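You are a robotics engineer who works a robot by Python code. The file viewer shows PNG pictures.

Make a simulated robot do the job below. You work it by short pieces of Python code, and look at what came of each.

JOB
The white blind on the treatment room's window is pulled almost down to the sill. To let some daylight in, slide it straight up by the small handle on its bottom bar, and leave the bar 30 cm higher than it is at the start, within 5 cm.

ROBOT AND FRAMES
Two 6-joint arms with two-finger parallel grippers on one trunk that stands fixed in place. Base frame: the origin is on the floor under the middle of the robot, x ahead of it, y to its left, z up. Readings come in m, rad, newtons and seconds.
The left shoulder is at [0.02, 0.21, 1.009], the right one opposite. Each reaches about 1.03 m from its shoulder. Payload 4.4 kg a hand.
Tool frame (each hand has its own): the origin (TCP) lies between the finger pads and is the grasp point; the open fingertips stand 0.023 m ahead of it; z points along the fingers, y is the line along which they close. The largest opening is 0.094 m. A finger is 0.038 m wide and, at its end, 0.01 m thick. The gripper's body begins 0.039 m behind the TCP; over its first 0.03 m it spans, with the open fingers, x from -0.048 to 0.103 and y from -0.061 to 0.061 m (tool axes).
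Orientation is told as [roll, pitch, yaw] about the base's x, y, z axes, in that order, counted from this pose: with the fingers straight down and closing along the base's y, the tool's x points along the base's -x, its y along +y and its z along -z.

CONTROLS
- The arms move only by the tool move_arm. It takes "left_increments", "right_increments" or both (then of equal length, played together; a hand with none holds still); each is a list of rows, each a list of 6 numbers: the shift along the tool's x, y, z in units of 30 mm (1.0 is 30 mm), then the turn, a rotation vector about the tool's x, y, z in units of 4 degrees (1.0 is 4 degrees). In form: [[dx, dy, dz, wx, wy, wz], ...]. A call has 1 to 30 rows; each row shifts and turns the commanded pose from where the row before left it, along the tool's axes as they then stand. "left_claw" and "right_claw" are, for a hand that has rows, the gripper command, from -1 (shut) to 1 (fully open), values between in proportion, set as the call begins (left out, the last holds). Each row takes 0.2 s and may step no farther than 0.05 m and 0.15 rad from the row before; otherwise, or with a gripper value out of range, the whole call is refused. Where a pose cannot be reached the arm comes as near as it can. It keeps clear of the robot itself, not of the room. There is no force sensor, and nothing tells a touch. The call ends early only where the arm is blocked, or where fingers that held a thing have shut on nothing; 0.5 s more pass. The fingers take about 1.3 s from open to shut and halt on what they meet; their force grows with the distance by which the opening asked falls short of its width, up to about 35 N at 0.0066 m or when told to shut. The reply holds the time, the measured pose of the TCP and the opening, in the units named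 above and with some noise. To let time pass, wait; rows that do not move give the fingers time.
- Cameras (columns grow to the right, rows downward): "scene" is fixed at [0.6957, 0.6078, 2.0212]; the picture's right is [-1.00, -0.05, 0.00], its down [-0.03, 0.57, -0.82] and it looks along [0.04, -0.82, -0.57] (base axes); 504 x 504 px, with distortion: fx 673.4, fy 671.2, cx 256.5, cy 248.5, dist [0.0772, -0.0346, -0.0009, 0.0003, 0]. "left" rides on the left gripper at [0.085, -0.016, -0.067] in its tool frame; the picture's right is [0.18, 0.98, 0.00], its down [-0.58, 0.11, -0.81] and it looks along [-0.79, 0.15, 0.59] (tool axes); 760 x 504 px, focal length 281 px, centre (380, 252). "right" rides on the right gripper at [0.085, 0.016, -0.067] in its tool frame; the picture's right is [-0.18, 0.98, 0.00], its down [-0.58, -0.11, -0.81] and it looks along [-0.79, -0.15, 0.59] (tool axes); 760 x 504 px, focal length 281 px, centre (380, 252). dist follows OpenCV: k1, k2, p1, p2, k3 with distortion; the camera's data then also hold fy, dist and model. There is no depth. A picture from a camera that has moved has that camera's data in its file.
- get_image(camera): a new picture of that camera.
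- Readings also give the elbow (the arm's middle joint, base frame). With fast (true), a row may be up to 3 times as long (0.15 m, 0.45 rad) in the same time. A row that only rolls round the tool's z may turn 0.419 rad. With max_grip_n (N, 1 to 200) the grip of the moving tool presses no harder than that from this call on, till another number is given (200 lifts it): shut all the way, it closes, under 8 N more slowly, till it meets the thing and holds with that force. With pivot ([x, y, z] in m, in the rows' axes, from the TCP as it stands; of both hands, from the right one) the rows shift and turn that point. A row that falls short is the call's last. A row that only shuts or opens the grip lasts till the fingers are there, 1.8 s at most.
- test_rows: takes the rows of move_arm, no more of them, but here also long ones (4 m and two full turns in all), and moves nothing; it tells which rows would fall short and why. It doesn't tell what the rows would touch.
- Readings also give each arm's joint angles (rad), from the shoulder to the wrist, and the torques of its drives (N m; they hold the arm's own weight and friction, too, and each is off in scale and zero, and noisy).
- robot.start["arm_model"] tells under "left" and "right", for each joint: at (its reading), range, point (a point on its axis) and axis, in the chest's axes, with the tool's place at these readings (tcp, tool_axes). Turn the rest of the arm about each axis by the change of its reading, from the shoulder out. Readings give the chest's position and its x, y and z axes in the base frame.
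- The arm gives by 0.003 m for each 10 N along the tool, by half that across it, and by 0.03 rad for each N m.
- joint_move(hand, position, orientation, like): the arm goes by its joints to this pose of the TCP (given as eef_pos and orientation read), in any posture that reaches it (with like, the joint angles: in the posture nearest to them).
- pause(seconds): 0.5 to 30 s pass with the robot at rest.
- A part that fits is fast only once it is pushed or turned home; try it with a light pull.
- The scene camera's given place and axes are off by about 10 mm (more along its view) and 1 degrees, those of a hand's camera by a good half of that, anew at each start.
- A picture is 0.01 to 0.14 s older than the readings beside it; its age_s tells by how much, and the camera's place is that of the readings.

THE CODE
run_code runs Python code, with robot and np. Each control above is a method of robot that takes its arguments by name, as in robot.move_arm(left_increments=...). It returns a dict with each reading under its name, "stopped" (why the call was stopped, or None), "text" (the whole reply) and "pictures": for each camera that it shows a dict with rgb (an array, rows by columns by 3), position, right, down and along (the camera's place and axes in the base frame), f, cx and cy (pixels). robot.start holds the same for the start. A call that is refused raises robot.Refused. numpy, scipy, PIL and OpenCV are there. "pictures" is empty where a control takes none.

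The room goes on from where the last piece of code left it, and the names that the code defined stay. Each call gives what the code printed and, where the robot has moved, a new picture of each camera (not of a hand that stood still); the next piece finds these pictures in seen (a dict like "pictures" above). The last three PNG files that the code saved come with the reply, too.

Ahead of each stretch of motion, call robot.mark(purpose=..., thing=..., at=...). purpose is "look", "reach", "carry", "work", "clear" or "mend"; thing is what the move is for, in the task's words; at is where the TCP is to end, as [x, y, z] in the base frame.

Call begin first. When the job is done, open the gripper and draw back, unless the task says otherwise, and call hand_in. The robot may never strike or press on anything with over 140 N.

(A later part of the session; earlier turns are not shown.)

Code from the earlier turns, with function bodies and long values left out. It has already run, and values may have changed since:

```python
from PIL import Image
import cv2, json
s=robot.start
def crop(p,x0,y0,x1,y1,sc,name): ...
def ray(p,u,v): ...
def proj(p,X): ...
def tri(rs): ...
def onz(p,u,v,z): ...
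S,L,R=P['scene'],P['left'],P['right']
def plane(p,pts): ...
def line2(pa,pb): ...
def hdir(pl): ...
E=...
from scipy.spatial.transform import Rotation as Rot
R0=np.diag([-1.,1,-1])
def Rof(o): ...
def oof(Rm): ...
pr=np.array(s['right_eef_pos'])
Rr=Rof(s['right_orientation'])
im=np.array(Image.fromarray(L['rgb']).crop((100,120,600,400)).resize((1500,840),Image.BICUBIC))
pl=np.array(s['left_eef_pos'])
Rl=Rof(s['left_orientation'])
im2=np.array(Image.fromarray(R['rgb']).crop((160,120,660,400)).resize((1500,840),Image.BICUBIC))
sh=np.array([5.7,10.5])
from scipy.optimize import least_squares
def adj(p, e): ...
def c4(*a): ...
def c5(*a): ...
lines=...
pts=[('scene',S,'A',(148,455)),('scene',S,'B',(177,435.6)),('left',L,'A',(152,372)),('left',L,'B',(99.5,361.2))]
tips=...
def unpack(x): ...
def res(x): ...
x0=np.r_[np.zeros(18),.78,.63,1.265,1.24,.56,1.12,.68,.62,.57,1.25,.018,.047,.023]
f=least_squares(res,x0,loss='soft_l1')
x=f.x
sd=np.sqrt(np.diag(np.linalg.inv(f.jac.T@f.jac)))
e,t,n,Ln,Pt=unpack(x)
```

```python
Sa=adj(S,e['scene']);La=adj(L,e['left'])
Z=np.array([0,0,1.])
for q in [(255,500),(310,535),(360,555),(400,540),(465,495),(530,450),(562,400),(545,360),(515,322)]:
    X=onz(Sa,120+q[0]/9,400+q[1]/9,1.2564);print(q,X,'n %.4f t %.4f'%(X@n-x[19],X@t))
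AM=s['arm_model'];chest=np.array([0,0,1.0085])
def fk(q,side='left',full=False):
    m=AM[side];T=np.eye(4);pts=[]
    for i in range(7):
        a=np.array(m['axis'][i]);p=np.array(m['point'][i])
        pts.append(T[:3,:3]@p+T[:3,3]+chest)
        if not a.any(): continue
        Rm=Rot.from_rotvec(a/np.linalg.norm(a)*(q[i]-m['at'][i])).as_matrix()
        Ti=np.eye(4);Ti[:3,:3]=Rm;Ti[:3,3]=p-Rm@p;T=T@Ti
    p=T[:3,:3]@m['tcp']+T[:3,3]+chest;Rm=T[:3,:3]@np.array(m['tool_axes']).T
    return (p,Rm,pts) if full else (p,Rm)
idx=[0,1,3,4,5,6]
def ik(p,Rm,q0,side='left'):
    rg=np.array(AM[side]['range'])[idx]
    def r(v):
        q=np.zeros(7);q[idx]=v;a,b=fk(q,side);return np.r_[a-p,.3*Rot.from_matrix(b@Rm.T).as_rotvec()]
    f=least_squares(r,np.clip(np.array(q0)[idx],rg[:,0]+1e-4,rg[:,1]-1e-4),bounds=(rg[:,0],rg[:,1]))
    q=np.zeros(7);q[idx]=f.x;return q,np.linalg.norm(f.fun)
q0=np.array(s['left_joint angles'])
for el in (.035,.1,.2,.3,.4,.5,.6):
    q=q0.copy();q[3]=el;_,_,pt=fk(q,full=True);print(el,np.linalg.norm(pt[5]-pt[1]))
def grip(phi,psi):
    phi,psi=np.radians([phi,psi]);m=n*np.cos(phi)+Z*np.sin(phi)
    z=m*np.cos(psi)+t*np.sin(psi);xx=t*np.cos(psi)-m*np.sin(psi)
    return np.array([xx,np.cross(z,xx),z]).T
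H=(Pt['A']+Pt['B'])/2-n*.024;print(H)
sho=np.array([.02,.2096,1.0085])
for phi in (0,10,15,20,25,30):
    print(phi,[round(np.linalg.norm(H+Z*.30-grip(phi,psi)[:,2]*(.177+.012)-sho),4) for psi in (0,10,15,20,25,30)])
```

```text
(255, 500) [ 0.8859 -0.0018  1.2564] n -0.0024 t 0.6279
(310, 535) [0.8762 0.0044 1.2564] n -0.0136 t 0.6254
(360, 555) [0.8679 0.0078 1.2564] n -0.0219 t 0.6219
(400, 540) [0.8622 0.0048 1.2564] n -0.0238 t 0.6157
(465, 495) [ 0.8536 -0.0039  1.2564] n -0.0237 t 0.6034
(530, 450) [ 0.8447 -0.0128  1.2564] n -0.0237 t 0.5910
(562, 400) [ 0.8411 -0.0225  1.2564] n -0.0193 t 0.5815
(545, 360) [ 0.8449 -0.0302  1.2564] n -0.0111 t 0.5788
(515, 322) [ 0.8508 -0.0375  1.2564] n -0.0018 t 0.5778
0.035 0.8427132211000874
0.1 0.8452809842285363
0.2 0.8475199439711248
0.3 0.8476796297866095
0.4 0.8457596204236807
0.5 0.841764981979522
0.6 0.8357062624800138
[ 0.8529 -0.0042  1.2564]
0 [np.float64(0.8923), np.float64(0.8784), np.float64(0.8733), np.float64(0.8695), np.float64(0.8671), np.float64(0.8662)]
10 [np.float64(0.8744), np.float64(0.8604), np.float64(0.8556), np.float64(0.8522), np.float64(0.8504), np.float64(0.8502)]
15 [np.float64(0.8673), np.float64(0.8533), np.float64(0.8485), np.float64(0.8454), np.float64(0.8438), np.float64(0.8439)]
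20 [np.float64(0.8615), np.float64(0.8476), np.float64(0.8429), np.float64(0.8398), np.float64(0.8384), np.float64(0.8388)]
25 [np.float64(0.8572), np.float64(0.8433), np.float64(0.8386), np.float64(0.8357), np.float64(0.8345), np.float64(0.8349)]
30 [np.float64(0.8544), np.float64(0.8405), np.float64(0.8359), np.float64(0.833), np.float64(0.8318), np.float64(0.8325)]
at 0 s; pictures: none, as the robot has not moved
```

```python
for phi,psi in ((20,20),(20,15),(22,15),(18,18)):
  G=grip(phi,psi);g=H-G[:,2]*.013
  for seed in ([-.3,.6,0,1.2,.5,-.7,1.2],[-.3,.6,0,1.2,2.5,.7,-1.2],[-.3,.6,0,1.2,-2.5,.7,-1.2]):
    q,er=ik(g-G[:,2]*.07,G,seed);print(phi,psi,'pre',q,round(er,4))
    if er>1e-3: continue
    for dz in (0,.1,.15,.2,.25,.28,.3):
        q,er=ik(g+Z*dz,G,q);print('   ',dz,q,round(er,4))
    q,er=ik(g+Z*.3-G[:,2]*.08,G,q);print('    back',q,round(er,4))
```

```text
20 20 pre [-0.1597  0.6867  0.      1.5507  2.7057  0.8955  1.7147] 0.0
    0 [-0.1941  0.8003  0.      1.2702  2.6808  0.7325  1.7786] 0.0
    0.1 [-0.2454  0.7431  0.      1.1021  2.6084  0.5115  1.8908] 0.0
    0.15 [-0.2745  0.7345  0.      0.973   2.5049  0.3807  2.0119] 0.0
    0.2 [-0.3188  0.7448  0.      0.785   2.1995  0.2222  2.3328] 0.0
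    0.25 [-0.4027  0.7613  0.      0.6122  1.5284  0.0964  3.002 ] 0.0094
    0.28 [-0.4157  0.7566  0.      0.582   1.5269  0.0834  3.002 ] 0.025
    0.3 [-0.4243  0.7537  0.      0.5621  1.5257  0.075   3.002 ] 0.0357
    back [-0.3721  0.5587  0.      0.8887  1.9333  0.1356  2.5985] 0.0
20 20 pre [-0.3727  0.6781  0.      1.6703 -0.1548 -0.9549 -1.6585] 0.0
    0 [-0.3853  0.7907  0.      1.399  -0.1594 -0.7966 -1.6387] 0.0
    0.1 [-0.4308  0.7326  0.      1.24   -0.1267 -0.576  -1.652 ] 0.0
    0.15 [-0.453   0.7225  0.      1.1275 -0.1079 -0.4519 -1.665 ] 0.0
    0.2 [-0.4747  0.7296  0.      0.9831 -0.0832 -0.3132 -1.6866] 0.0
    0.25 [-0.4961  0.7633  0.      0.7819 -0.0316 -0.1447 -1.7381] 0.0
    0.28 [-0.5065  0.8098  0.      0.5971  0.0492 -0.0066 -1.8204] 0.0017
    0.3 [-0.5131  0.8525  0.      0.5093 -0.2311  0.0409 -1.5414] 0.0011
    back [-0.5184  0.5472  0.      1.0713  0.0804 -0.2186 -1.8517] 0.0
20 20 pre [-0.3274  0.668   0.      1.64   -2.8623  0.8579  1.217 ] 0.1244
20 15 pre [-0.1354  0.6925  0.      1.4976  2.5482  0.8815  1.8362] 0.0
    0 [-0.1808  0.8062  0.      1.2203  2.5117  0.725   1.9221] 0.0
    0.1 [-0.2372  0.7504  0.      1.0432  2.377   0.5116  2.1094] 0.0
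    0.15 [-0.273   0.7426  0.      0.9081  2.2088  0.39    2.3019] 0.0
    0.2 [-0.3291  0.7534  0.      0.7292  1.8306  0.2641  2.6996] 0.0
    0.25 [-0.3806  0.7609  0.      0.6138  1.5316  0.2022  3.002 ] 0.0136
    0.28 [-0.3941  0.7553  0.      0.5852  1.5312  0.1866  3.002 ] 0.0291
    0.3 [-0.403   0.7519  0.      0.5662  1.5308  0.1765  3.002 ] 0.0397
    back [-0.3753  0.5677  0.      0.8477  1.5728  0.2095  2.9589] 0.0
20 15 pre [-0.3339  0.6796  0.      1.6765 -0.3061 -0.965  -1.5668] 0.0
    0 [-0.3585  0.7918  0.      1.4122 -0.3132 -0.8145 -1.5301] 0.0
    0.1 [-0.4036  0.7335  0.      1.2631 -0.3229 -0.6052 -1.4874] 0.0
    0.15 [-0.4249  0.7228  0.      1.16   -0.3454 -0.4912 -1.452 ] 0.0
    0.2 [-0.4448  0.7281  0.      1.0334 -0.3972 -0.3711 -1.3897] 0.0
    0.25 [-0.4604  0.7554  0.      0.8783 -0.5307 -0.2497 -1.2477] 0.0
    0.28 [-0.4618  0.7873  0.      0.7705 -0.7272 -0.187  -1.0465] 0.0
    0.3 [-0.4516  0.8193  0.      0.6877 -0.9835 -0.1611 -0.7859] 0.0
    back [-0.4754  0.5445  0.      1.1492 -0.3864 -0.297  -1.396 ] 0.0
20 15 pre [-0.3265  0.6608  0.      1.6205 -2.8623  0.7941  1.1966] 0.1493
22 15 pre [-0.1329  0.7065  0.      1.4985  2.563   0.9276  1.83  ] 0.0
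    0 [-0.1785  0.8155  0.      1.2225  2.5329  0.7674  1.9114] 0.0
    0.1 [-0.2329  0.7575  0.      1.0529  2.4229  0.556   2.0739] 0.0
    0.15 [-0.2656  0.7482  0.      0.9237  2.289   0.435   2.232 ] 0.0
    0.2 [-0.3128  0.7573  0.      0.7486  1.9933  0.3041  2.5491] 0.0
    0.25 [-0.3775  0.7771  0.      0.5827  1.5471  0.2116  3.002 ] 0.007
    0.28 [-0.3913  0.7711  0.      0.5547  1.5463  0.195   3.002 ] 0.0226
    0.3 [-0.4004  0.7672  0.      0.5363  1.5457  0.1843  3.002 ] 0.0332
    back [-0.347   0.5712  0.      0.8709  1.8171  0.2508  2.7287] 0.0
22 15 pre [-0.3317  0.6938  0.      1.6748 -0.3059 -1.011  -1.5607] 0.0
    0 [-0.3571  0.8014  0.      1.4105 -0.3109 -0.8559 -1.5242] 0.0
    0.1 [-0.4022  0.741   0.      1.2643 -0.3164 -0.6475 -1.485 ] 0.0
    0.15 [-0.4237  0.7291  0.      1.1626 -0.3344 -0.5335 -1.4538] 0.0
    0.2 [-0.444   0.7331  0.      1.0367 -0.3762 -0.4123 -1.4011] 0.0
    0.25 [-0.461   0.759   0.      0.8798 -0.4815 -0.2859 -1.2869] 0.0
    0.28 [-0.4659  0.7904  0.      0.7671 -0.6339 -0.2142 -1.1296] 0.0
    0.3 [-0.4613  0.8221  0.      0.6812 -0.8346 -0.1768 -0.9249] 0.0
    back [-0.474   0.5493  0.      1.1593 -0.357  -0.3445 -1.4164] 0.0
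22 15 pre [-0.3297  0.6745  0.      1.6241 -2.8623  0.8496  1.2256] 0.153
18 18 pre [-0.152   0.6752  0.      1.5286  2.6311  0.8416  1.7644] 0.0
    0 [-0.1906  0.7935  0.      1.2479  2.5955  0.6847  1.8416] 0.0
    0.1 [-0.2456  0.7392  0.      1.0676  2.4721  0.4619  2.0101] 0.0
    0.15 [-0.281   0.7326  0.      0.9271  2.2964  0.3305  2.2063] 0.0
    0.2 [-0.348   0.7448  0.      0.733   1.7884  0.1832  2.7293] 0.0
    0.25 [-0.3966  0.7459  0.      0.6425  1.5148  0.1302  3.002 ] 0.0178
    0.28 [-0.4096  0.7412  0.      0.6125  1.5139  0.1171  3.002 ] 0.0333
    0.3 [-0.4182  0.7384  0.      0.5925  1.5132  0.1086  3.002 ] 0.0438
    back [-0.4051  0.5547  0.      0.8659  1.5125  0.1226  3.002 ] 0.0042
18 18 pre [-0.3599  0.6648  0.      1.6737 -0.2119 -0.9113 -1.6325] 0.0
    0 [-0.3765  0.7819  0.      1.4053 -0.2193 -0.7607 -1.6057] 0.0
    0.1 [-0.422   0.7258  0.      1.2467 -0.2053 -0.5425 -1.5953] 0.0
    0.15 [-0.444   0.7167  0.      1.1363 -0.2057 -0.4213 -1.5866] 0.0
    0.2 [-0.4654  0.7246  0.      0.9981 -0.2205 -0.2896 -1.5659] 0.0
    0.25 [-0.4846  0.7566  0.      0.825  -0.2984 -0.1481 -1.4847] 0.0
    0.28 [-0.489   0.791   0.      0.7185 -0.5125 -0.0797 -1.2694] 0.0
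    0.3 [-0.4746  0.8192  0.      0.6648 -0.8811 -0.0692 -0.8988] 0.0
    back [-0.5067  0.5426  0.      1.0877 -0.1133 -0.1914 -1.6717] 0.0
18 18 pre [-0.324   0.6522  0.      1.6293 -2.8623  0.781   1.1816] 0.1306
at 0 s; pictures: none, as the robot has not moved
```

```python
G=grip(22,15);g=H-G[:,2]*.013;pre=g-G[:,2]*.05
qpre,er=ik(pre,G,[-.33,.69,0,1.67,-.3,-1,-1.56]);print(pre,qpre,er,oof(G))
for a in np.linspace(0,1,11):
    p,Rm,pt=fk(q0+(qpre-q0)*a,full=True)
    tp=[p+Rm@[i*.019,j*.057,.023] for i in(-1,1) for j in(-1,1)]
    print(round(a,1),p,'wrist',pt[5],'tip to bar plane %.3f'%min(x[19]-c@n for c in tp))
def rows_to(p0,Ra,p1,Rb,N,ease=True):
    u=np.linspace(0,1,N+1)
    if ease: u=.35*u+.65*(3*u**2-2*u**3)
    w=Rot.from_matrix(Ra.T@Rb).as_rotvec();out=[]
    for a,b in zip(u[:-1],u[1:]):
        Rm=Ra@Rot.from_rotvec(w*a).as_matrix()
        out.append([float(v) for v in np.r_[Rm.T@((p1-p0)*(b-a))/.03,np.degrees(w*(b-a))/4]])
    return out
pr2=pr+np.array([-.045,.02,0])
rr=rows_to(pr,Rr,pr2,Rr,3)
print(robot.test_rows(right_increments=rr)['text'])
```

```text
[0.8016 0.0244 1.2336] [-0.3395  0.722   0.      1.6037 -0.3053 -0.9685 -1.5516] 3.202569677317802e-11 [ 1.9429 -0.0971 -2.1171]
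0.0 [0.5807 0.2098 1.264 ] wrist [0.5806 0.2098 1.441 ] tip to bar plane 0.314
0.1 [0.6248 0.1822 1.2422] wrist [0.5941 0.1973 1.4158] tip to bar plane 0.266
0.2 [0.6661 0.1547 1.2262] wrist [0.6064 0.1853 1.39  ] tip to bar plane 0.223
0.3 [0.7034 0.1281 1.2159] wrist [0.6173 0.1736 1.3637] tip to bar plane 0.185
0.4 [0.736  0.1031 1.2106] wrist [0.627  0.1624 1.3368] tip to bar plane 0.150
0.5 [0.763  0.0806 1.2097] wrist [0.6354 0.1516 1.3096] tip to bar plane 0.116
0.6 [0.7839 0.0611 1.2121] wrist [0.6424 0.1413 1.282 ] tip to bar plane 0.087
0.7 [0.7983 0.0454 1.217 ] wrist [0.6482 0.1315 1.2541] tip to bar plane 0.069
0.8 [0.806  0.0339 1.223 ] wrist [0.6526 0.1221 1.226 ] tip to bar plane 0.051
0.9 [0.807  0.0269 1.2289] wrist [0.6557 0.1132 1.1978] tip to bar plane 0.039
1.0 [0.8016 0.0244 1.2336] wrist [0.6575 0.1048 1.1695] tip to bar plane 0.034
every row is in reach
at 0 s; pictures: scene
```

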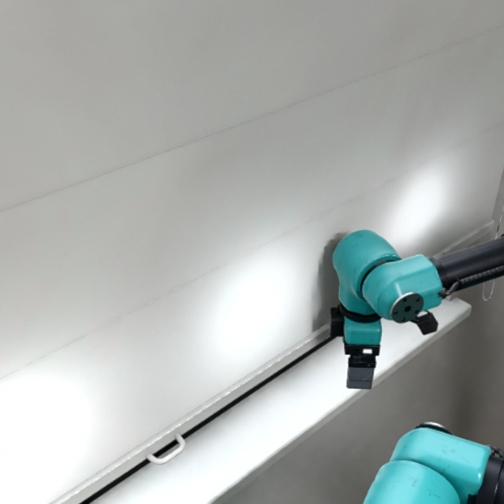

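```python
robot.mark(purpose="clear",thing="the blind's bottom bar",at=pr2.tolist())
r=robot.move_arm(right_increments=rr);print(r['stopped'],r['right_eef_pos'])
pre=g-G[:,2]*.065
qpre,er=ik(pre,G,qpre)
if r['stopped'] is None:
    robot.mark(purpose="reach",thing="the small handle on the blind's bottom bar",at=g.tolist())
    r=robot.joint_move(hand="left",position=pre.tolist(),orientation=oof(G).tolist(),like=qpre.tolist());print(r['text'])
```

```text
None [0.535, -0.1889, 1.265]
Traceback (most recent call last):
  File "code9", line 8, in <module>
    r=robot.joint_move(hand="left",position=pre.tolist(),orientation=oof(G).tolist(),like=qpre.tolist());print(r['text'])
Refused: it found no way there; nothing moved
at 1 s; pictures: scene, right
```

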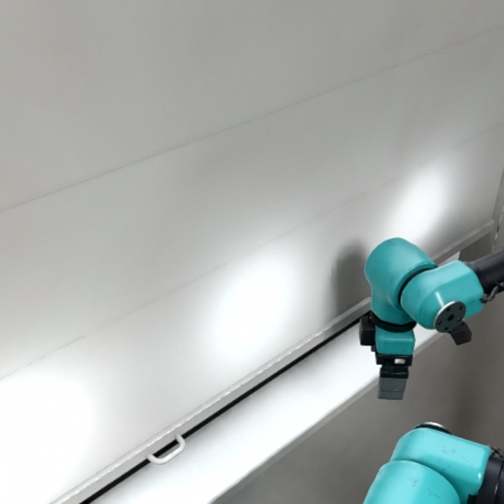

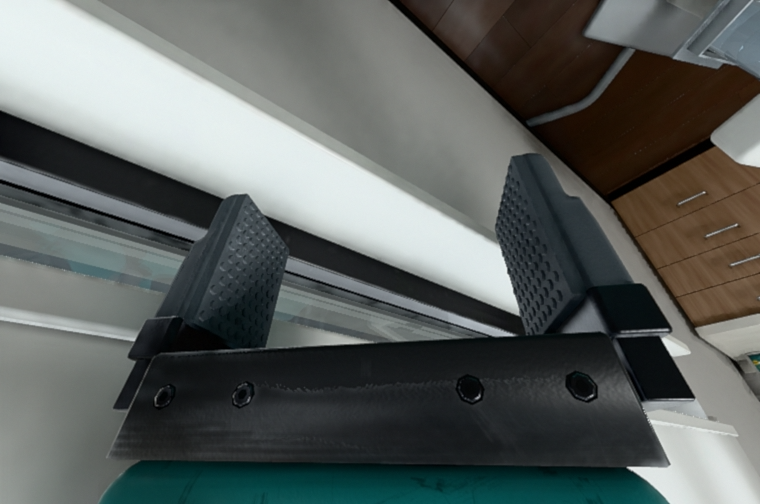

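```python
def rows_from(poses):
    out=[]
    for (p0,Ra),(p1,Rb) in zip(poses[:-1],poses[1:]):
        out.append([float(v) for v in np.r_[Ra.T@(p1-p0)/.03,np.degrees(Rot.from_matrix(Ra.T@Rb).as_rotvec())/4]])
    return out
print(qpre,er)
poses=[fk(q0+(qpre-q0)*a) for a in np.linspace(0,1,27)]
rw=rows_from(poses);print(np.max(np.linalg.norm(np.array(rw)[:,3:],axis=1))*4/57.3)
print(robot.test_rows(left_increments=rw)['text'])
print(robot.test_rows(left_increments=rows_to(pl,Rl,pre,G,26,False))['text'])
```

```text
[-0.3337  0.7007  0.      1.6573 -0.3056 -1.0005 -1.5585] 6.1976661497079e-12
0.11047499042369634
every row is in reach
left hand would fall short: row 20, 21, 22, 23, 24, 25, 26 (row 20: joint 4 at its end (1 is at the shoulder); short by 0.008 m and 0.087 rad; another posture of the arm reaches the last pose)
at 1 s; pictures: scene
```

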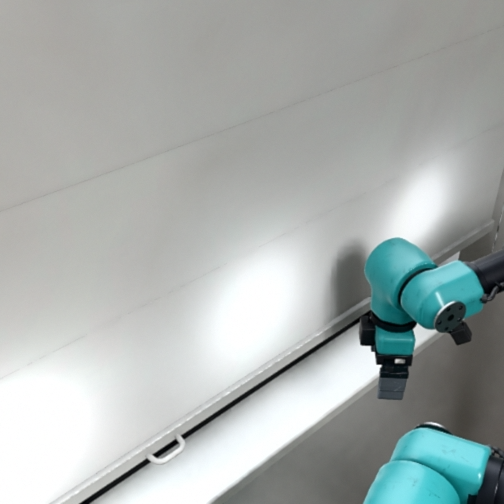

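```python
N=26;u=np.linspace(0,1,N+1);u=.45*u+.55*(3*u**2-2*u**3)
qs=[q0+(qpre-q0)*a for a in u];poses=[fk(q) for q in qs]
print(np.array([q[5] for q in qs]))
rw=rows_from(poses);print(np.max(np.linalg.norm(np.array(rw)[:,3:],axis=1))*4/57.3)
print(robot.test_rows(left_increments=rows_from(poses+[(g,G),(g+Z*.15,G),(g+Z*.305,G),(g+Z*.3-G[:,2]*.1,G)]))['text'])
```

```text
[ 1.489   1.44    1.3798  1.3093  1.2294  1.1411  1.0454  0.9431  0.8352
  0.7226  0.6063  0.4872  0.3662  0.2442  0.1223  0.0013 -0.1178 -0.2341
 -0.3467 -0.4546 -0.5569 -0.6526 -0.7409 -0.8208 -0.8913 -0.9515 -1.0005]
0.1360508315759814
every row is in reach
at 1 s; pictures: scene
```

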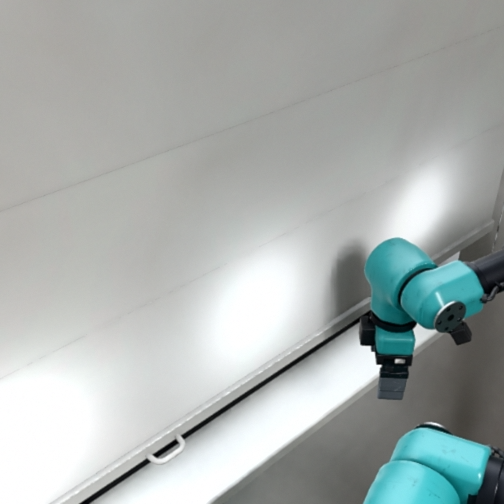

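```python
N=25;u=np.linspace(0,1,N+1);u=.45*u+.55*(3*u**2-2*u**3)
qs=[q0+(qpre-q0)*a for a in u];poses=[fk(q) for q in qs]
rw=rows_from(poses)
tx=robot.test_rows(left_increments=rows_from(poses+[(g,G),(g+Z*.15,G),(g+Z*.305,G)]))['text'];print(tx)
if tx.startswith('every row'):
    robot.mark(purpose="reach",thing="the small handle on the blind's bottom bar",at=pre.tolist())
    r=robot.move_arm(left_increments=rw,left_claw=-0.15);print(r['text'])
    print(pre,oof(G),qpre)
```

```text
every row is in reach
time: 6.6
left_eef_pos: [0.7904, 0.0308, 1.2271]
left_orientation: [1.943, -0.096, -2.118]
left_gripper_width: 0.0397
left_joint angles: [-0.333, 0.702, 0.0, 1.658, -0.305, -1.004, -1.562]
left_joint torques: [-11.79, -28.29, 0.23, -10.02, -1.33, -1.09, 0.16]
left_elbow: [0.3361, 0.2222, 1.3572]
right_eef_pos: [0.5351, -0.1887, 1.2648]
right_orientation: [0.0, -0.001, 0.001]
right_gripper_width: 0.0939
right_joint angles: [-0.436, 0.271, 0.0, 1.578, -0.318, 1.45, 0.499]
right_joint torques: [-5.6, -17.27, 0.92, -11.09, -1.39, 0.13, 0.02]
right_elbow: [0.1693, -0.2933, 1.444]
left joints allow a turn about the tool's z of: [1.396, -4.538]
chest position: [0.0005, -0.0002, 1.0081]
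chest axes: [[1.0, 0.0, 0.0], [0.0, 1.0, 0.0], [0.0, 0.0, 1.0]]
[0.7894 0.0312 1.2282] [ 1.9429 -0.0971 -2.1171] [-0.3337  0.7007  0.      1.6573 -0.3056 -1.0005 -1.5585]
at 7 s; pictures: scene, left
```

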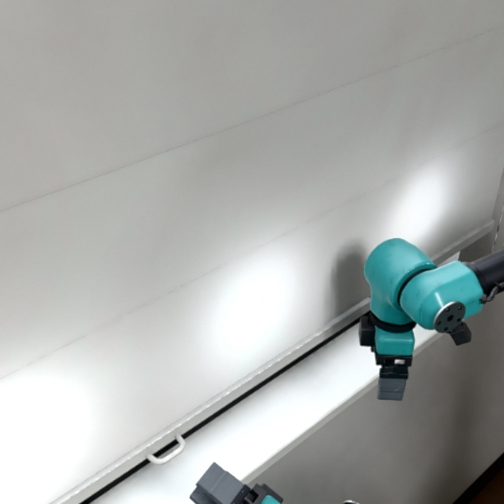

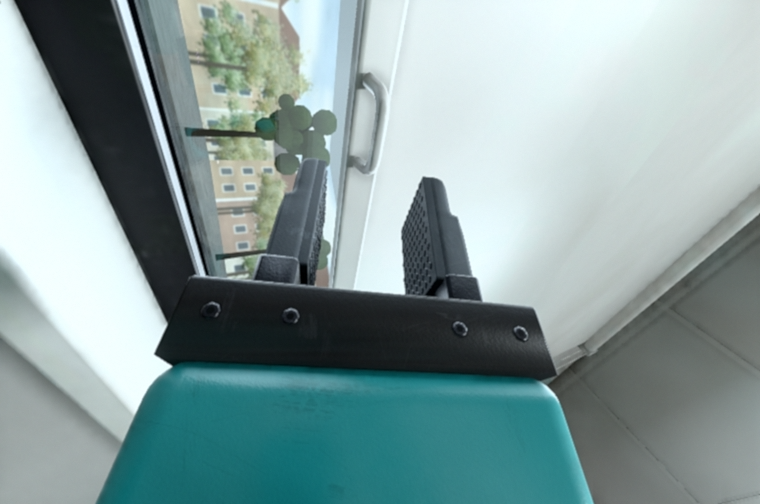

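```python
L2,S2=seen['left'],seen['scene'];r2=r
p2=np.array(r['left_eef_pos']);R2=Rof(r['left_orientation'])
def umodel(H,d=.024,w=.025,c=.0125):
    o=[H+n*d+t*w]
    for a in np.linspace(np.pi/2,0,5): o.append(H+t*(w-c+c*np.sin(a))+n*(c-c*np.cos(a)))
    o.append(H)
    for a in np.linspace(0,np.pi/2,5): o.append(H-t*(w-c+c*np.sin(a))+n*(c-c*np.cos(a)))
    return o+[H+n*d-t*w]
def over(p,ee,X,box,sc,name):
    im=np.array(Image.fromarray(p['rgb']).crop(box).resize(((box[2]-box[0])*sc,(box[3]-box[1])*sc),Image.BICUBIC))
    for c in X:
        q=proj(adj(p,ee),c);cv2.circle(im,tuple(int(a) for a in (q-box[:2])*sc),3,(255,0,0),-1)
    Image.fromarray(im).save(name)
tp=[p2+R2@[i*.018,j*.02,.023] for i in(-1,1) for j in(-1,1)]
over(L2,e['left'],umodel(H)+tp,(290,50,460,250),6,'a.png')
over(S2,e['scene'],umodel(H)+tp+[p2+R2@[i*.018,.03,.023] for i in(-1,1)],(130,410,280,504),8,'b.png')
```

```text
at 7 s; pictures: a.png, b.png
```

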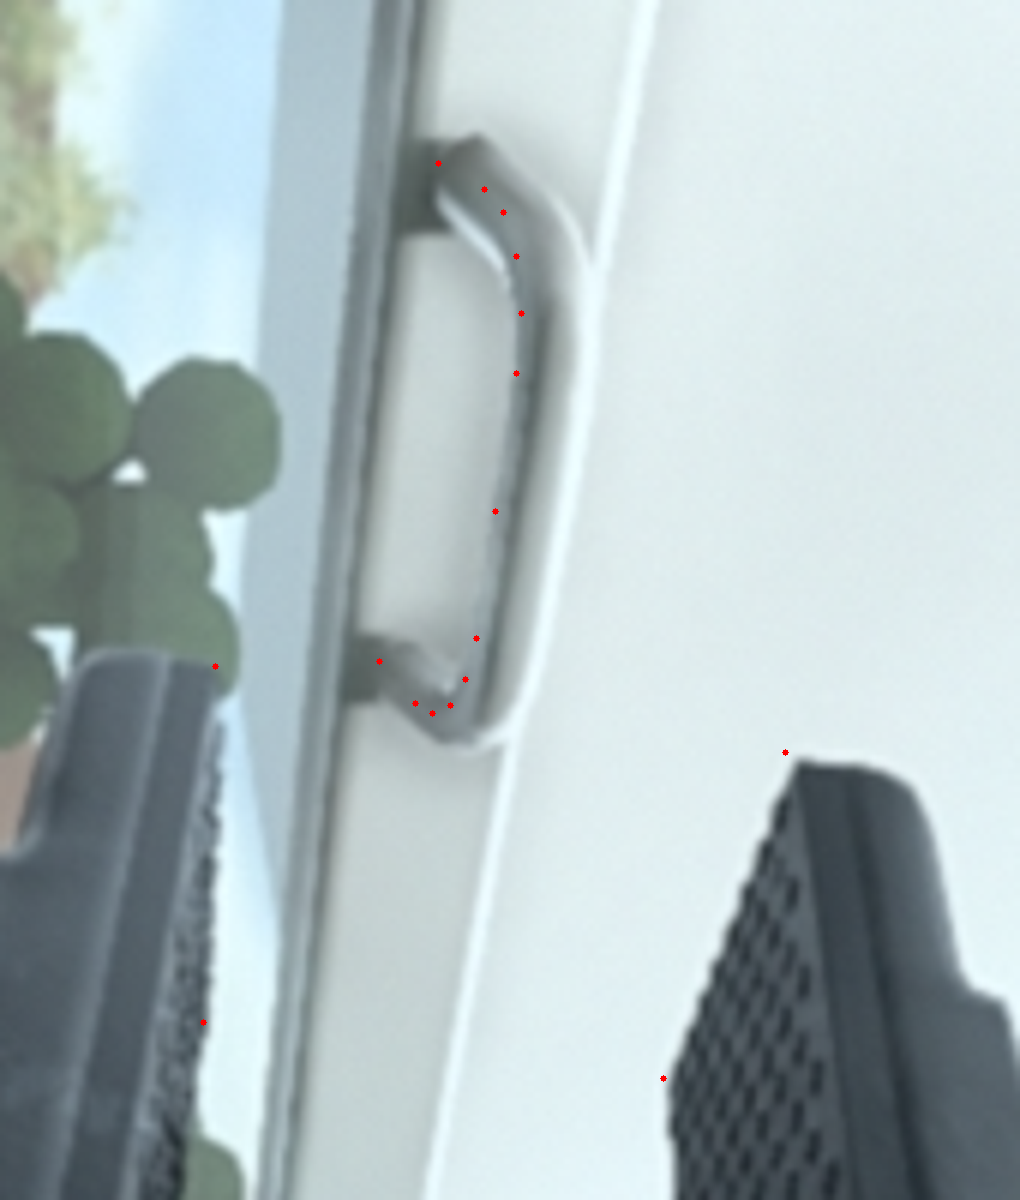

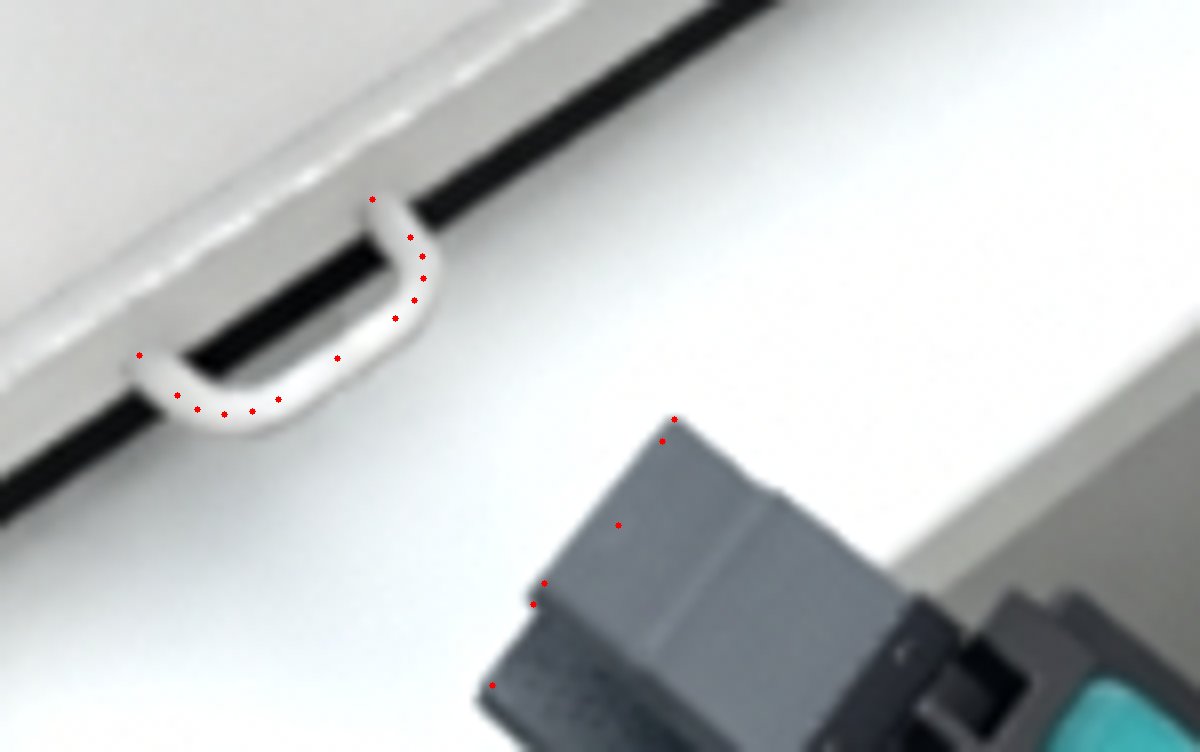

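```python
L2a,S2a=adj(L2,e['left']),adj(S2,e['scene'])
H2,er=tri([ray(L2a,290+524/6,50+518/6),ray(S2a,130+337/8,410+358/8)]);print(H2,er,H2-H)
A2=tri([ray(L2a,290+462/6,50+168/6),ray(S2a,130+145/8,410+360/8)]);B2=tri([ray(L2a,290+400/6,50+663/6),ray(S2a,130+378/8,410+205/8)])
print(A2,B2,A2[0]@n,B2[0]@n,H2@n,(A2[0]+B2[0])@t/2,H2@t)
g=H2-G[:,2]*.013
for w in (.02,.01,.004):
  for i in (-1,1):
    for y in (-w,-w-.01):
        c=g+G@[i*.019,y,.023];print(w,i,round(y,3),'gap %.4f dz %.4f'%(A2[0]@n-c@n,c[2]-H2[2]))
print(g,G.T@(g-p2))
```

```text
[ 0.8522 -0.0028  1.2586] [np.float64(0.00044224219320781094), np.float64(0.0004422421932078862)] [-0.0007  0.0014  0.0022]
(array([ 0.886 , -0.0017,  1.2578]), [np.float64(7.837621744102949e-05), np.float64(7.837621744073843e-05)]) (array([ 0.8507, -0.0365,  1.2578]), [np.float64(0.00017229240524802567), np.float64(0.00017229240524801646)]) 0.6249300459410732 0.6248048774784014 0.6019161955208342 0.6032216324648872 0.6032172792141606
0.02 -1 -0.02 gap 0.0020 dz -0.0131
0.02 -1 -0.03 gap -0.0017 dz -0.0224
0.02 1 -0.02 gap 0.0111 dz -0.0168
0.02 1 -0.03 gap 0.0074 dz -0.0260
0.01 -1 -0.01 gap 0.0058 dz -0.0038
0.01 -1 -0.02 gap 0.0020 dz -0.0131
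0.01 1 -0.01 gap 0.0149 dz -0.0075
0.01 1 -0.02 gap 0.0111 dz -0.0168
0.004 -1 -0.004 gap 0.0080 dz 0.0018
0.004 -1 -0.014 gap 0.0043 dz -0.0075
0.004 1 -0.004 gap 0.0171 dz -0.0019
0.004 1 -0.014 gap 0.0134 dz -0.0112
[0.8416 0.0031 1.2539] [0.0003 0.004  0.064 ]
at 7 s; pictures: none, as the robot has not moved
```

```python
g=H2-G[:,2]*.0138
robot.mark(purpose="reach",thing="the small handle on the blind's bottom bar",at=g.tolist())
r=robot.move_arm(left_increments=rows_to(p2,R2,g,R2,5));print(r['text'],g);r3=r
p3=np.array(r['left_eef_pos']);R3=Rof(r['left_orientation'])
L3=robot.get_image(camera='left')['pictures']['left'];S3=robot.get_image(camera='scene')['pictures']['scene']
over(L3,e['left'],umodel(H2),(260,100,490,320),5,'a.png')
over(S3,e['scene'],umodel(H2),(110,400,260,504),8,'b.png')
```

```text
time: 8.1
left_eef_pos: [0.8403, 0.0037, 1.2553]
left_orientation: [1.943, -0.094, -2.115]
left_gripper_width: 0.0397
left_joint angles: [-0.356, 0.792, 0.0, 1.419, -0.314, -0.857, -1.525]
left_joint torques: [-13.13, -31.51, 0.1, -10.69, -1.27, -0.97, 0.12]
left_elbow: [0.3572, 0.1933, 1.3336]
right_eef_pos: [0.5351, -0.1887, 1.2648]
right_orientation: [0.0, -0.001, 0.001]
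right_gripper_width: 0.0939
right_joint angles: [-0.436, 0.271, 0.0, 1.578, -0.318, 1.45, 0.499]
right_joint torques: [-6.15, -17.05, 0.71, -10.93, -1.32, 0.08, -0.03]
right_elbow: [0.1693, -0.2933, 1.444]
left joints allow a turn about the tool's z of: [1.396, -4.538]
chest position: [0.0005, -0.0002, 1.0081]
chest axes: [[1.0, 0.0, 0.0], [0.0, 1.0, 0.0], [0.0, 0.0, 1.0]] [0.8409 0.0034 1.2536]
at 8 s; pictures: scene, left, a.png, b.png
```

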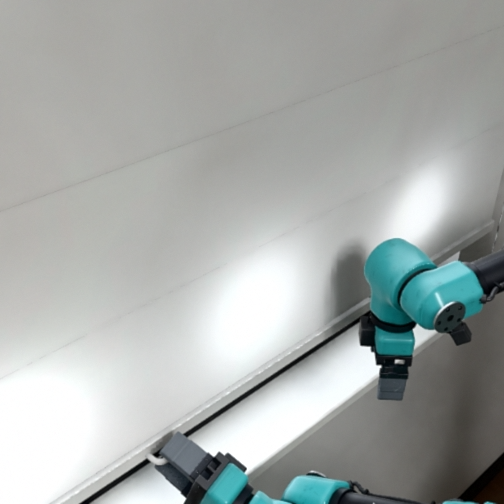

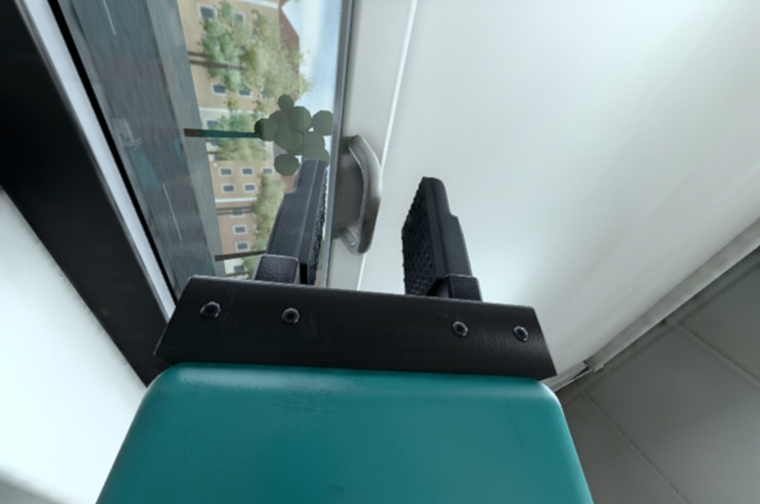

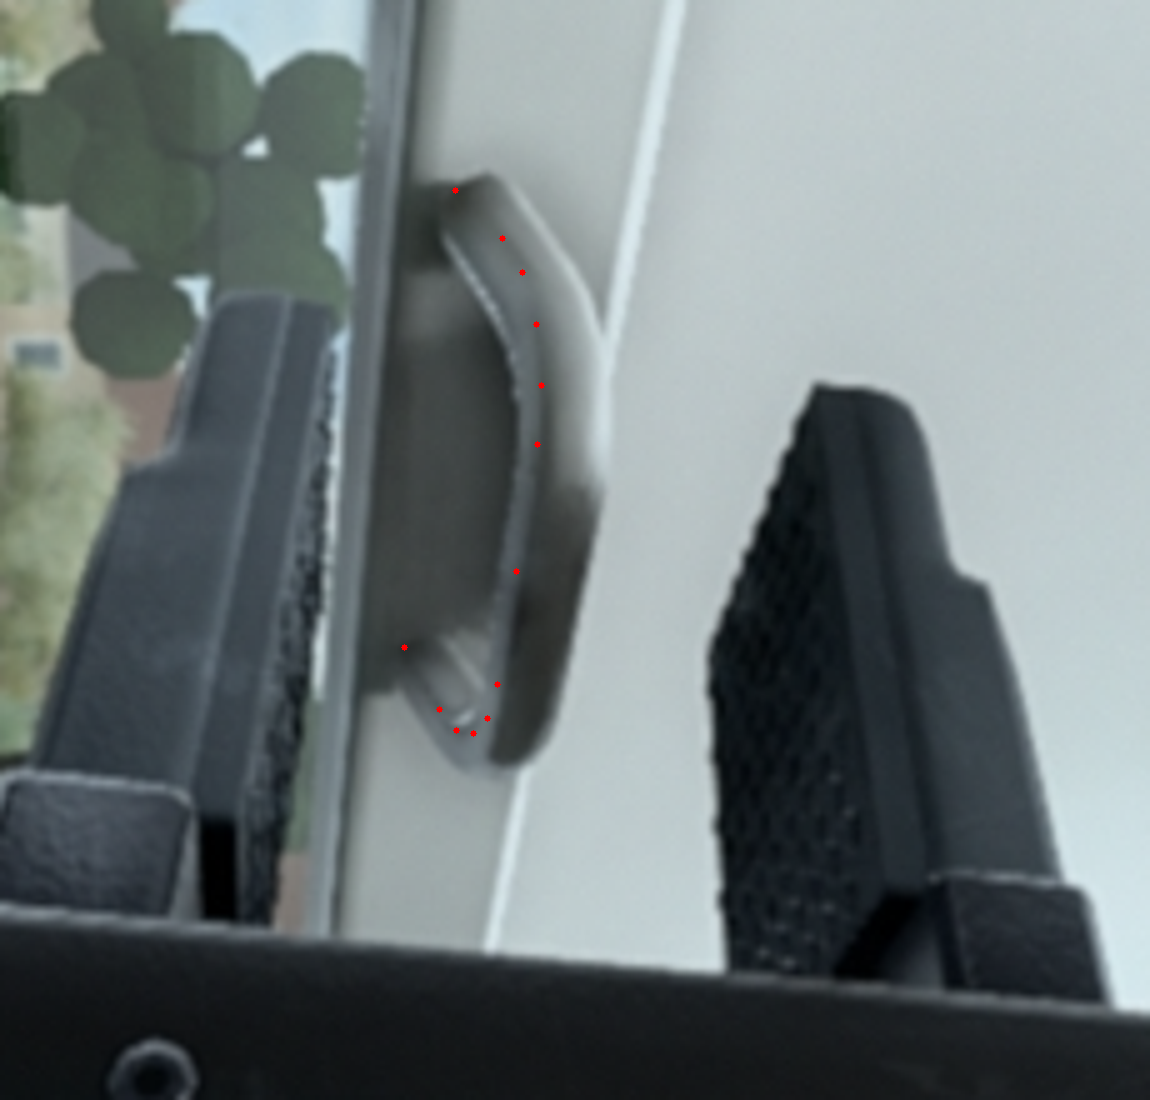

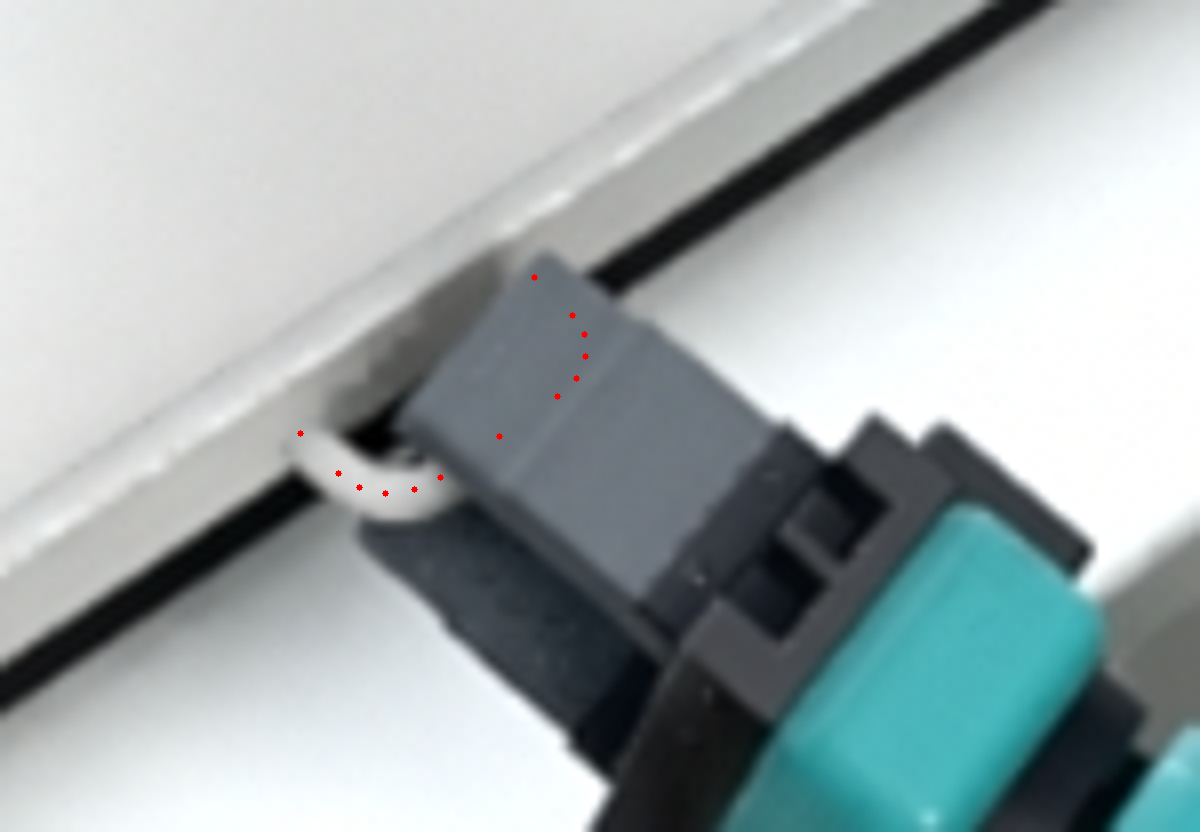

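```python
r=robot.move_arm(left_increments=[[0,0,0,0,0,0]],left_claw=-1);print(r['text']);r4=r
p4=np.array(r['left_eef_pos']);R4=Rof(r['left_orientation'])
L4=robot.get_image(camera='left')['pictures']['left']
crop(L4,260,100,490,320,4,'a.png')
print(robot.test_rows(left_increments=rows_to(p4,G,p4+Z*.3,G,20))['text'])
```

```text
time: 8.8
left_eef_pos: [0.8403, 0.0034, 1.2552]
left_orientation: [1.94, -0.096, -2.118]
left_gripper_width: 0.0107
left_joint angles: [-0.356, 0.792, 0.0, 1.419, -0.314, -0.852, -1.522]
left_joint torques: [-12.58, -31.68, 0.18, -11.01, -1.5, -1.2, -0.01]
left_elbow: [0.3572, 0.1933, 1.3336]
right_eef_pos: [0.5351, -0.1887, 1.2648]
right_orientation: [0.0, -0.001, 0.001]
right_gripper_width: 0.0939
right_joint angles: [-0.436, 0.271, 0.0, 1.578, -0.318, 1.45, 0.499]
right_joint torques: [-6.14, -17.09, 0.67, -11.21, -1.4, 0.08, 0.08]
right_elbow: [0.1693, -0.2933, 1.444]
left joints allow a turn about the tool's z of: [1.396, -4.538]
chest position: [0.0005, -0.0002, 1.0081]
chest axes: [[1.0, -0.0001, 0.0], [0.0001, 1.0, 0.0], [0.0, 0.0, 1.0]]
every row is in reach
at 9 s; pictures: scene, left, a.png
```

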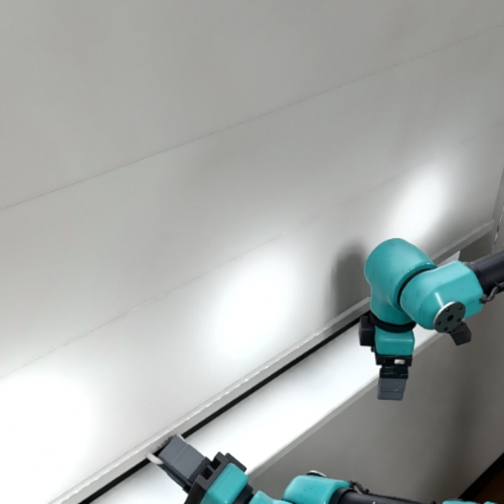

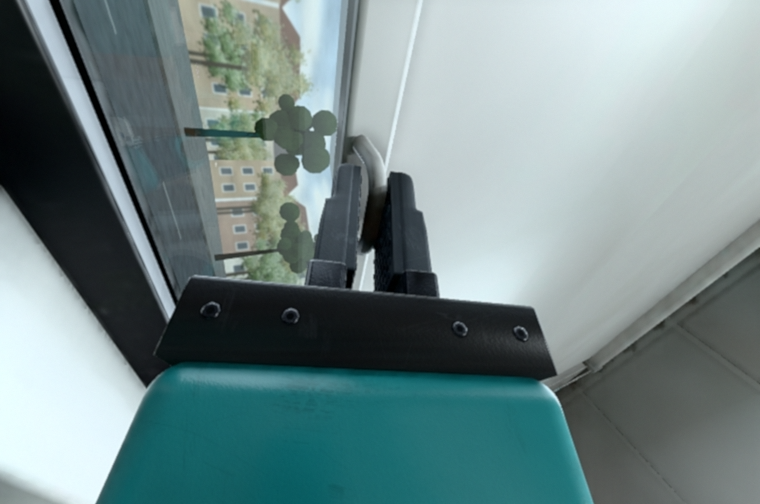

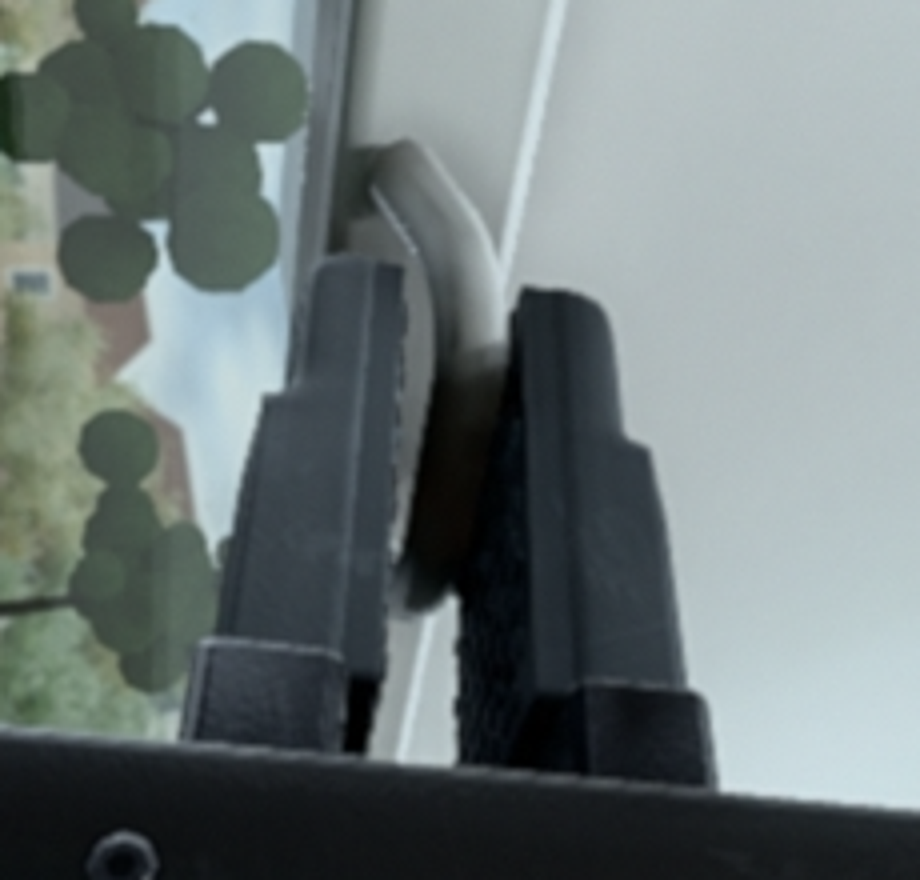

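```python
top=p4+Z*.298
robot.mark(purpose="work",thing="the white blind, by the handle on its bottom bar",at=top.tolist())
r=robot.move_arm(left_increments=rows_to(p4,G,top,G,20));print(r['text']);r5=r
p5=np.array(r['left_eef_pos']);R5=Rof(r['left_orientation']);print(p5-p4)
```

```text
time: 13.8
left_eef_pos: [0.8407, 0.0033, 1.5533]
left_orientation: [1.935, -0.103, -2.116]
left_gripper_width: 0.0102
left_joint angles: [-0.463, 0.81, 0.0, 0.698, -0.829, -0.171, -0.925]
left_joint torques: [-11.49, -30.62, 0.32, -10.36, -1.46, -0.93, -0.29]
left_elbow: [0.3497, 0.1578, 1.3398]
right_eef_pos: [0.5349, -0.1887, 1.2649]
right_orientation: [0.0, -0.001, 0.001]
right_gripper_width: 0.0939
right_joint angles: [-0.436, 0.271, 0.0, 1.578, -0.318, 1.45, 0.499]
right_joint torques: [-6.02, -17.14, 0.39, -11.08, -1.41, 0.04, 0.03]
right_elbow: [0.1693, -0.2933, 1.444]
left joints allow a turn about the tool's z of: [2.094, -3.84]
chest position: [0.0004, -0.0002, 1.0081]
chest axes: [[1.0, 0.0, 0.0001], [0.0, 1.0, 0.0], [-0.0001, 0.0, 1.0]]
[ 0.0004 -0.0001  0.2981]
at 14 s; pictures: scene, left
```

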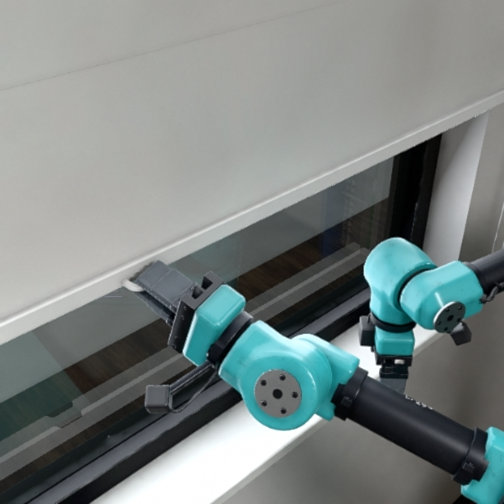

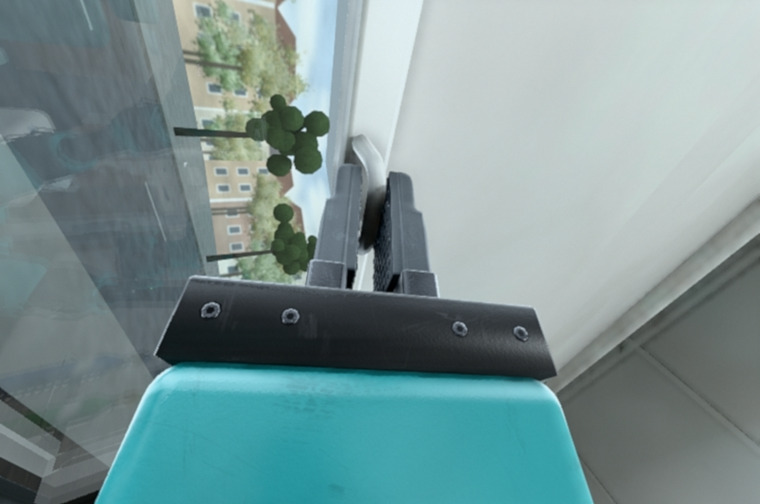

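```python
back=p5-G[:,2]*.12
rb=rows_to(p5,G,back,G,7)
tx=robot.test_rows(left_increments=rb)['text'];print(tx)
robot.mark(purpose="clear",thing="the small handle on the blind's bottom bar",at=back.tolist())
r=robot.move_arm(left_increments=[[0,0,0,0,0,0]],left_claw=-0.15);print(r['left_gripper_width'],r['stopped'])
if tx.startswith('every row') and r['left_gripper_width']>.03:
    r=robot.move_arm(left_increments=rb,left_claw=1);print(r['text'])
L6=robot.get_image(camera='left')['pictures']['left'];S6=robot.get_image(camera='scene')['pictures']['scene']
over(L6,e['left'],umodel(H2+Z*.3),(310,20,440,160),6,'a.png')
over(S6,e['scene'],umodel(H2+Z*.3),(90,230,200,320),8,'b.png')
```

```text
every row is in reach
0.0402 None
time: 17.1
left_eef_pos: [0.7407, 0.0598, 1.5095]
left_orientation: [1.944, -0.098, -2.117]
left_gripper_width: 0.0941
left_joint angles: [-0.466, 0.442, 0.0, 1.349, -0.311, -0.426, -1.468]
left_joint torques: [-9.47, -21.8, -0.01, -11.53, -1.51, -0.97, 0.18]
left_elbow: [0.2321, 0.2494, 1.4246]
right_eef_pos: [0.5349, -0.1887, 1.2649]
right_orientation: [0.0, -0.001, 0.001]
right_gripper_width: 0.0939
right_joint angles: [-0.438, 0.269, 0.0, 1.578, -0.318, 1.452, 0.499]
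right_joint torques: [-6.35, -17.29, 0.39, -10.92, -1.47, 0.06, 0.05]
right_elbow: [0.1693, -0.2933, 1.444]
left joints allow a turn about the tool's z of: [1.571, -4.363]
chest position: [0.0005, -0.0002, 1.0081]
chest axes: [[1.0, -0.0001, 0.0], [0.0001, 1.0, 0.0], [0.0, 0.0, 1.0]]
at 17 s; pictures: scene, left, a.png, b.png
```

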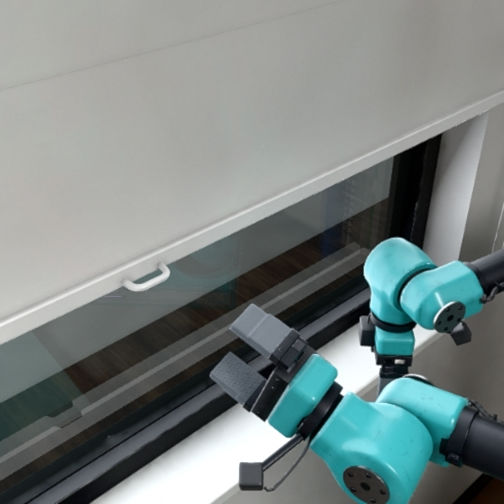

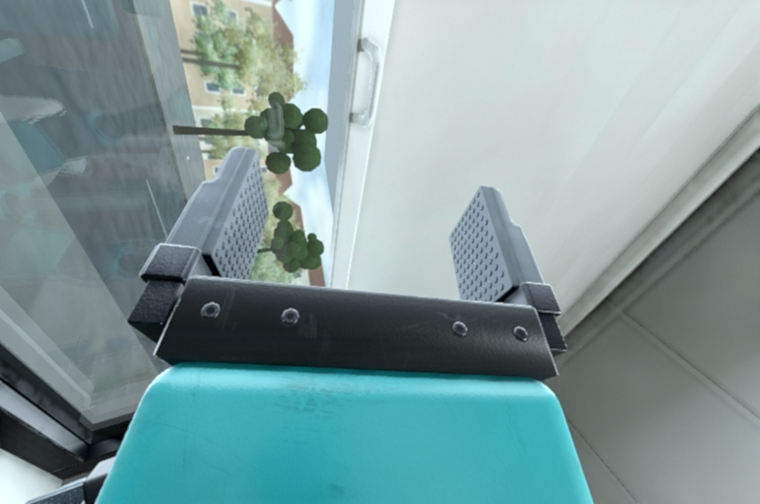

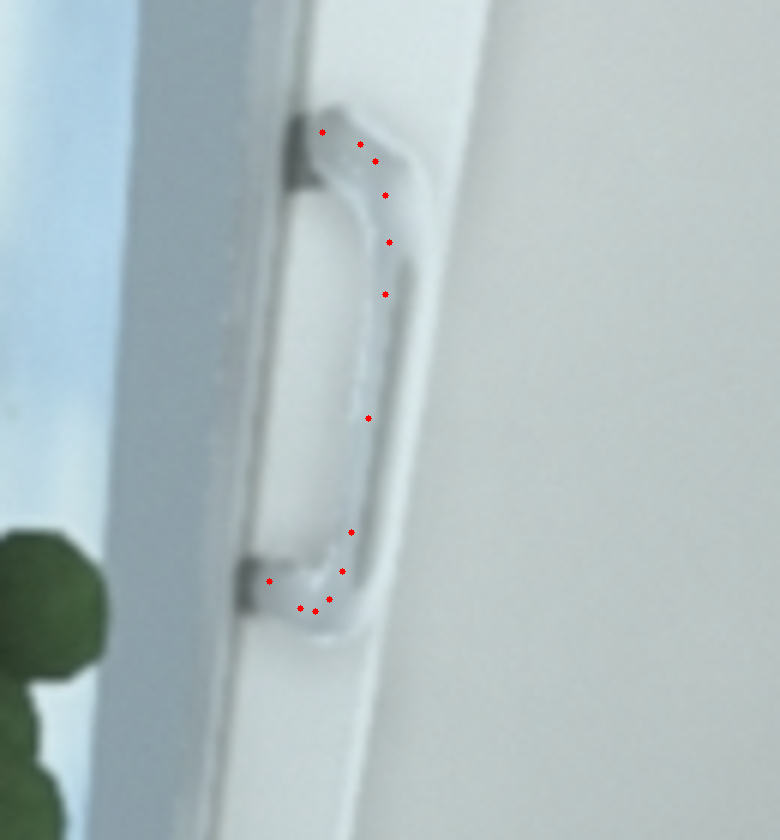

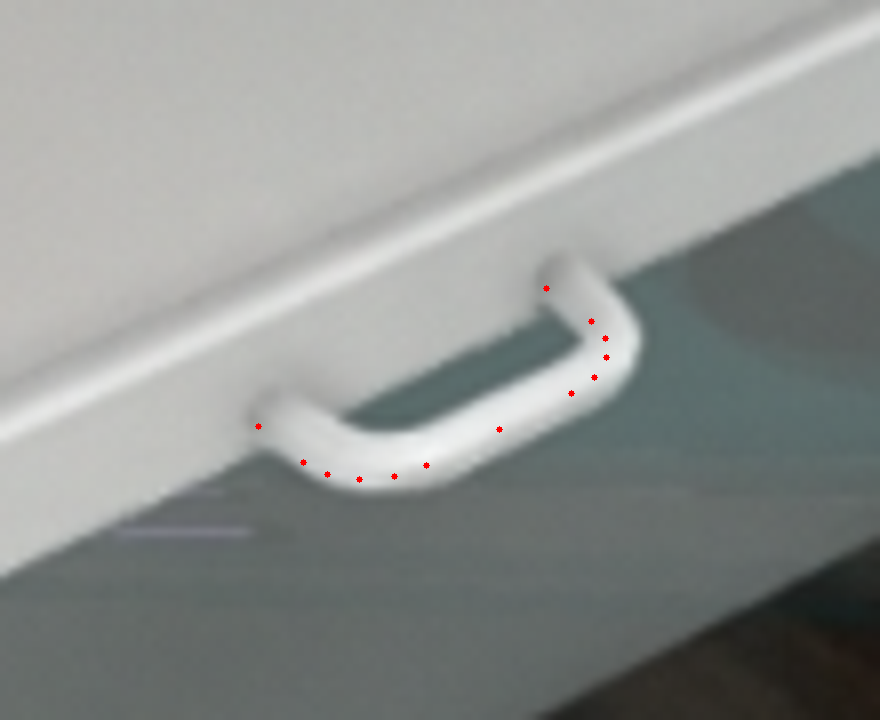

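```python
robot.pause(seconds=2)
S7=robot.get_image(camera='scene')['pictures']['scene']
gr=lambda p:cv2.cvtColor(p['rgb'][240:304,112:176],cv2.COLOR_RGB2GRAY).astype(np.float32)
print('shift px',cv2.phaseCorrelate(gr(S6),gr(S7)))
H7,er=tri([ray(adj(L6,e['left']),310+378/6,20+420/6),ray(adj(S6,e['scene']),90+508/8,230+414/8)]);print(H7-H2,er)
```

```text
shift px ((0.027365226294072897, -0.03273561338045994), 0.980272562825121)
[-0.0005 -0.0008  0.3017] [np.float64(0.0008033555630256264), np.float64(0.0008033555630256364)]
at 19 s; pictures: scene
```

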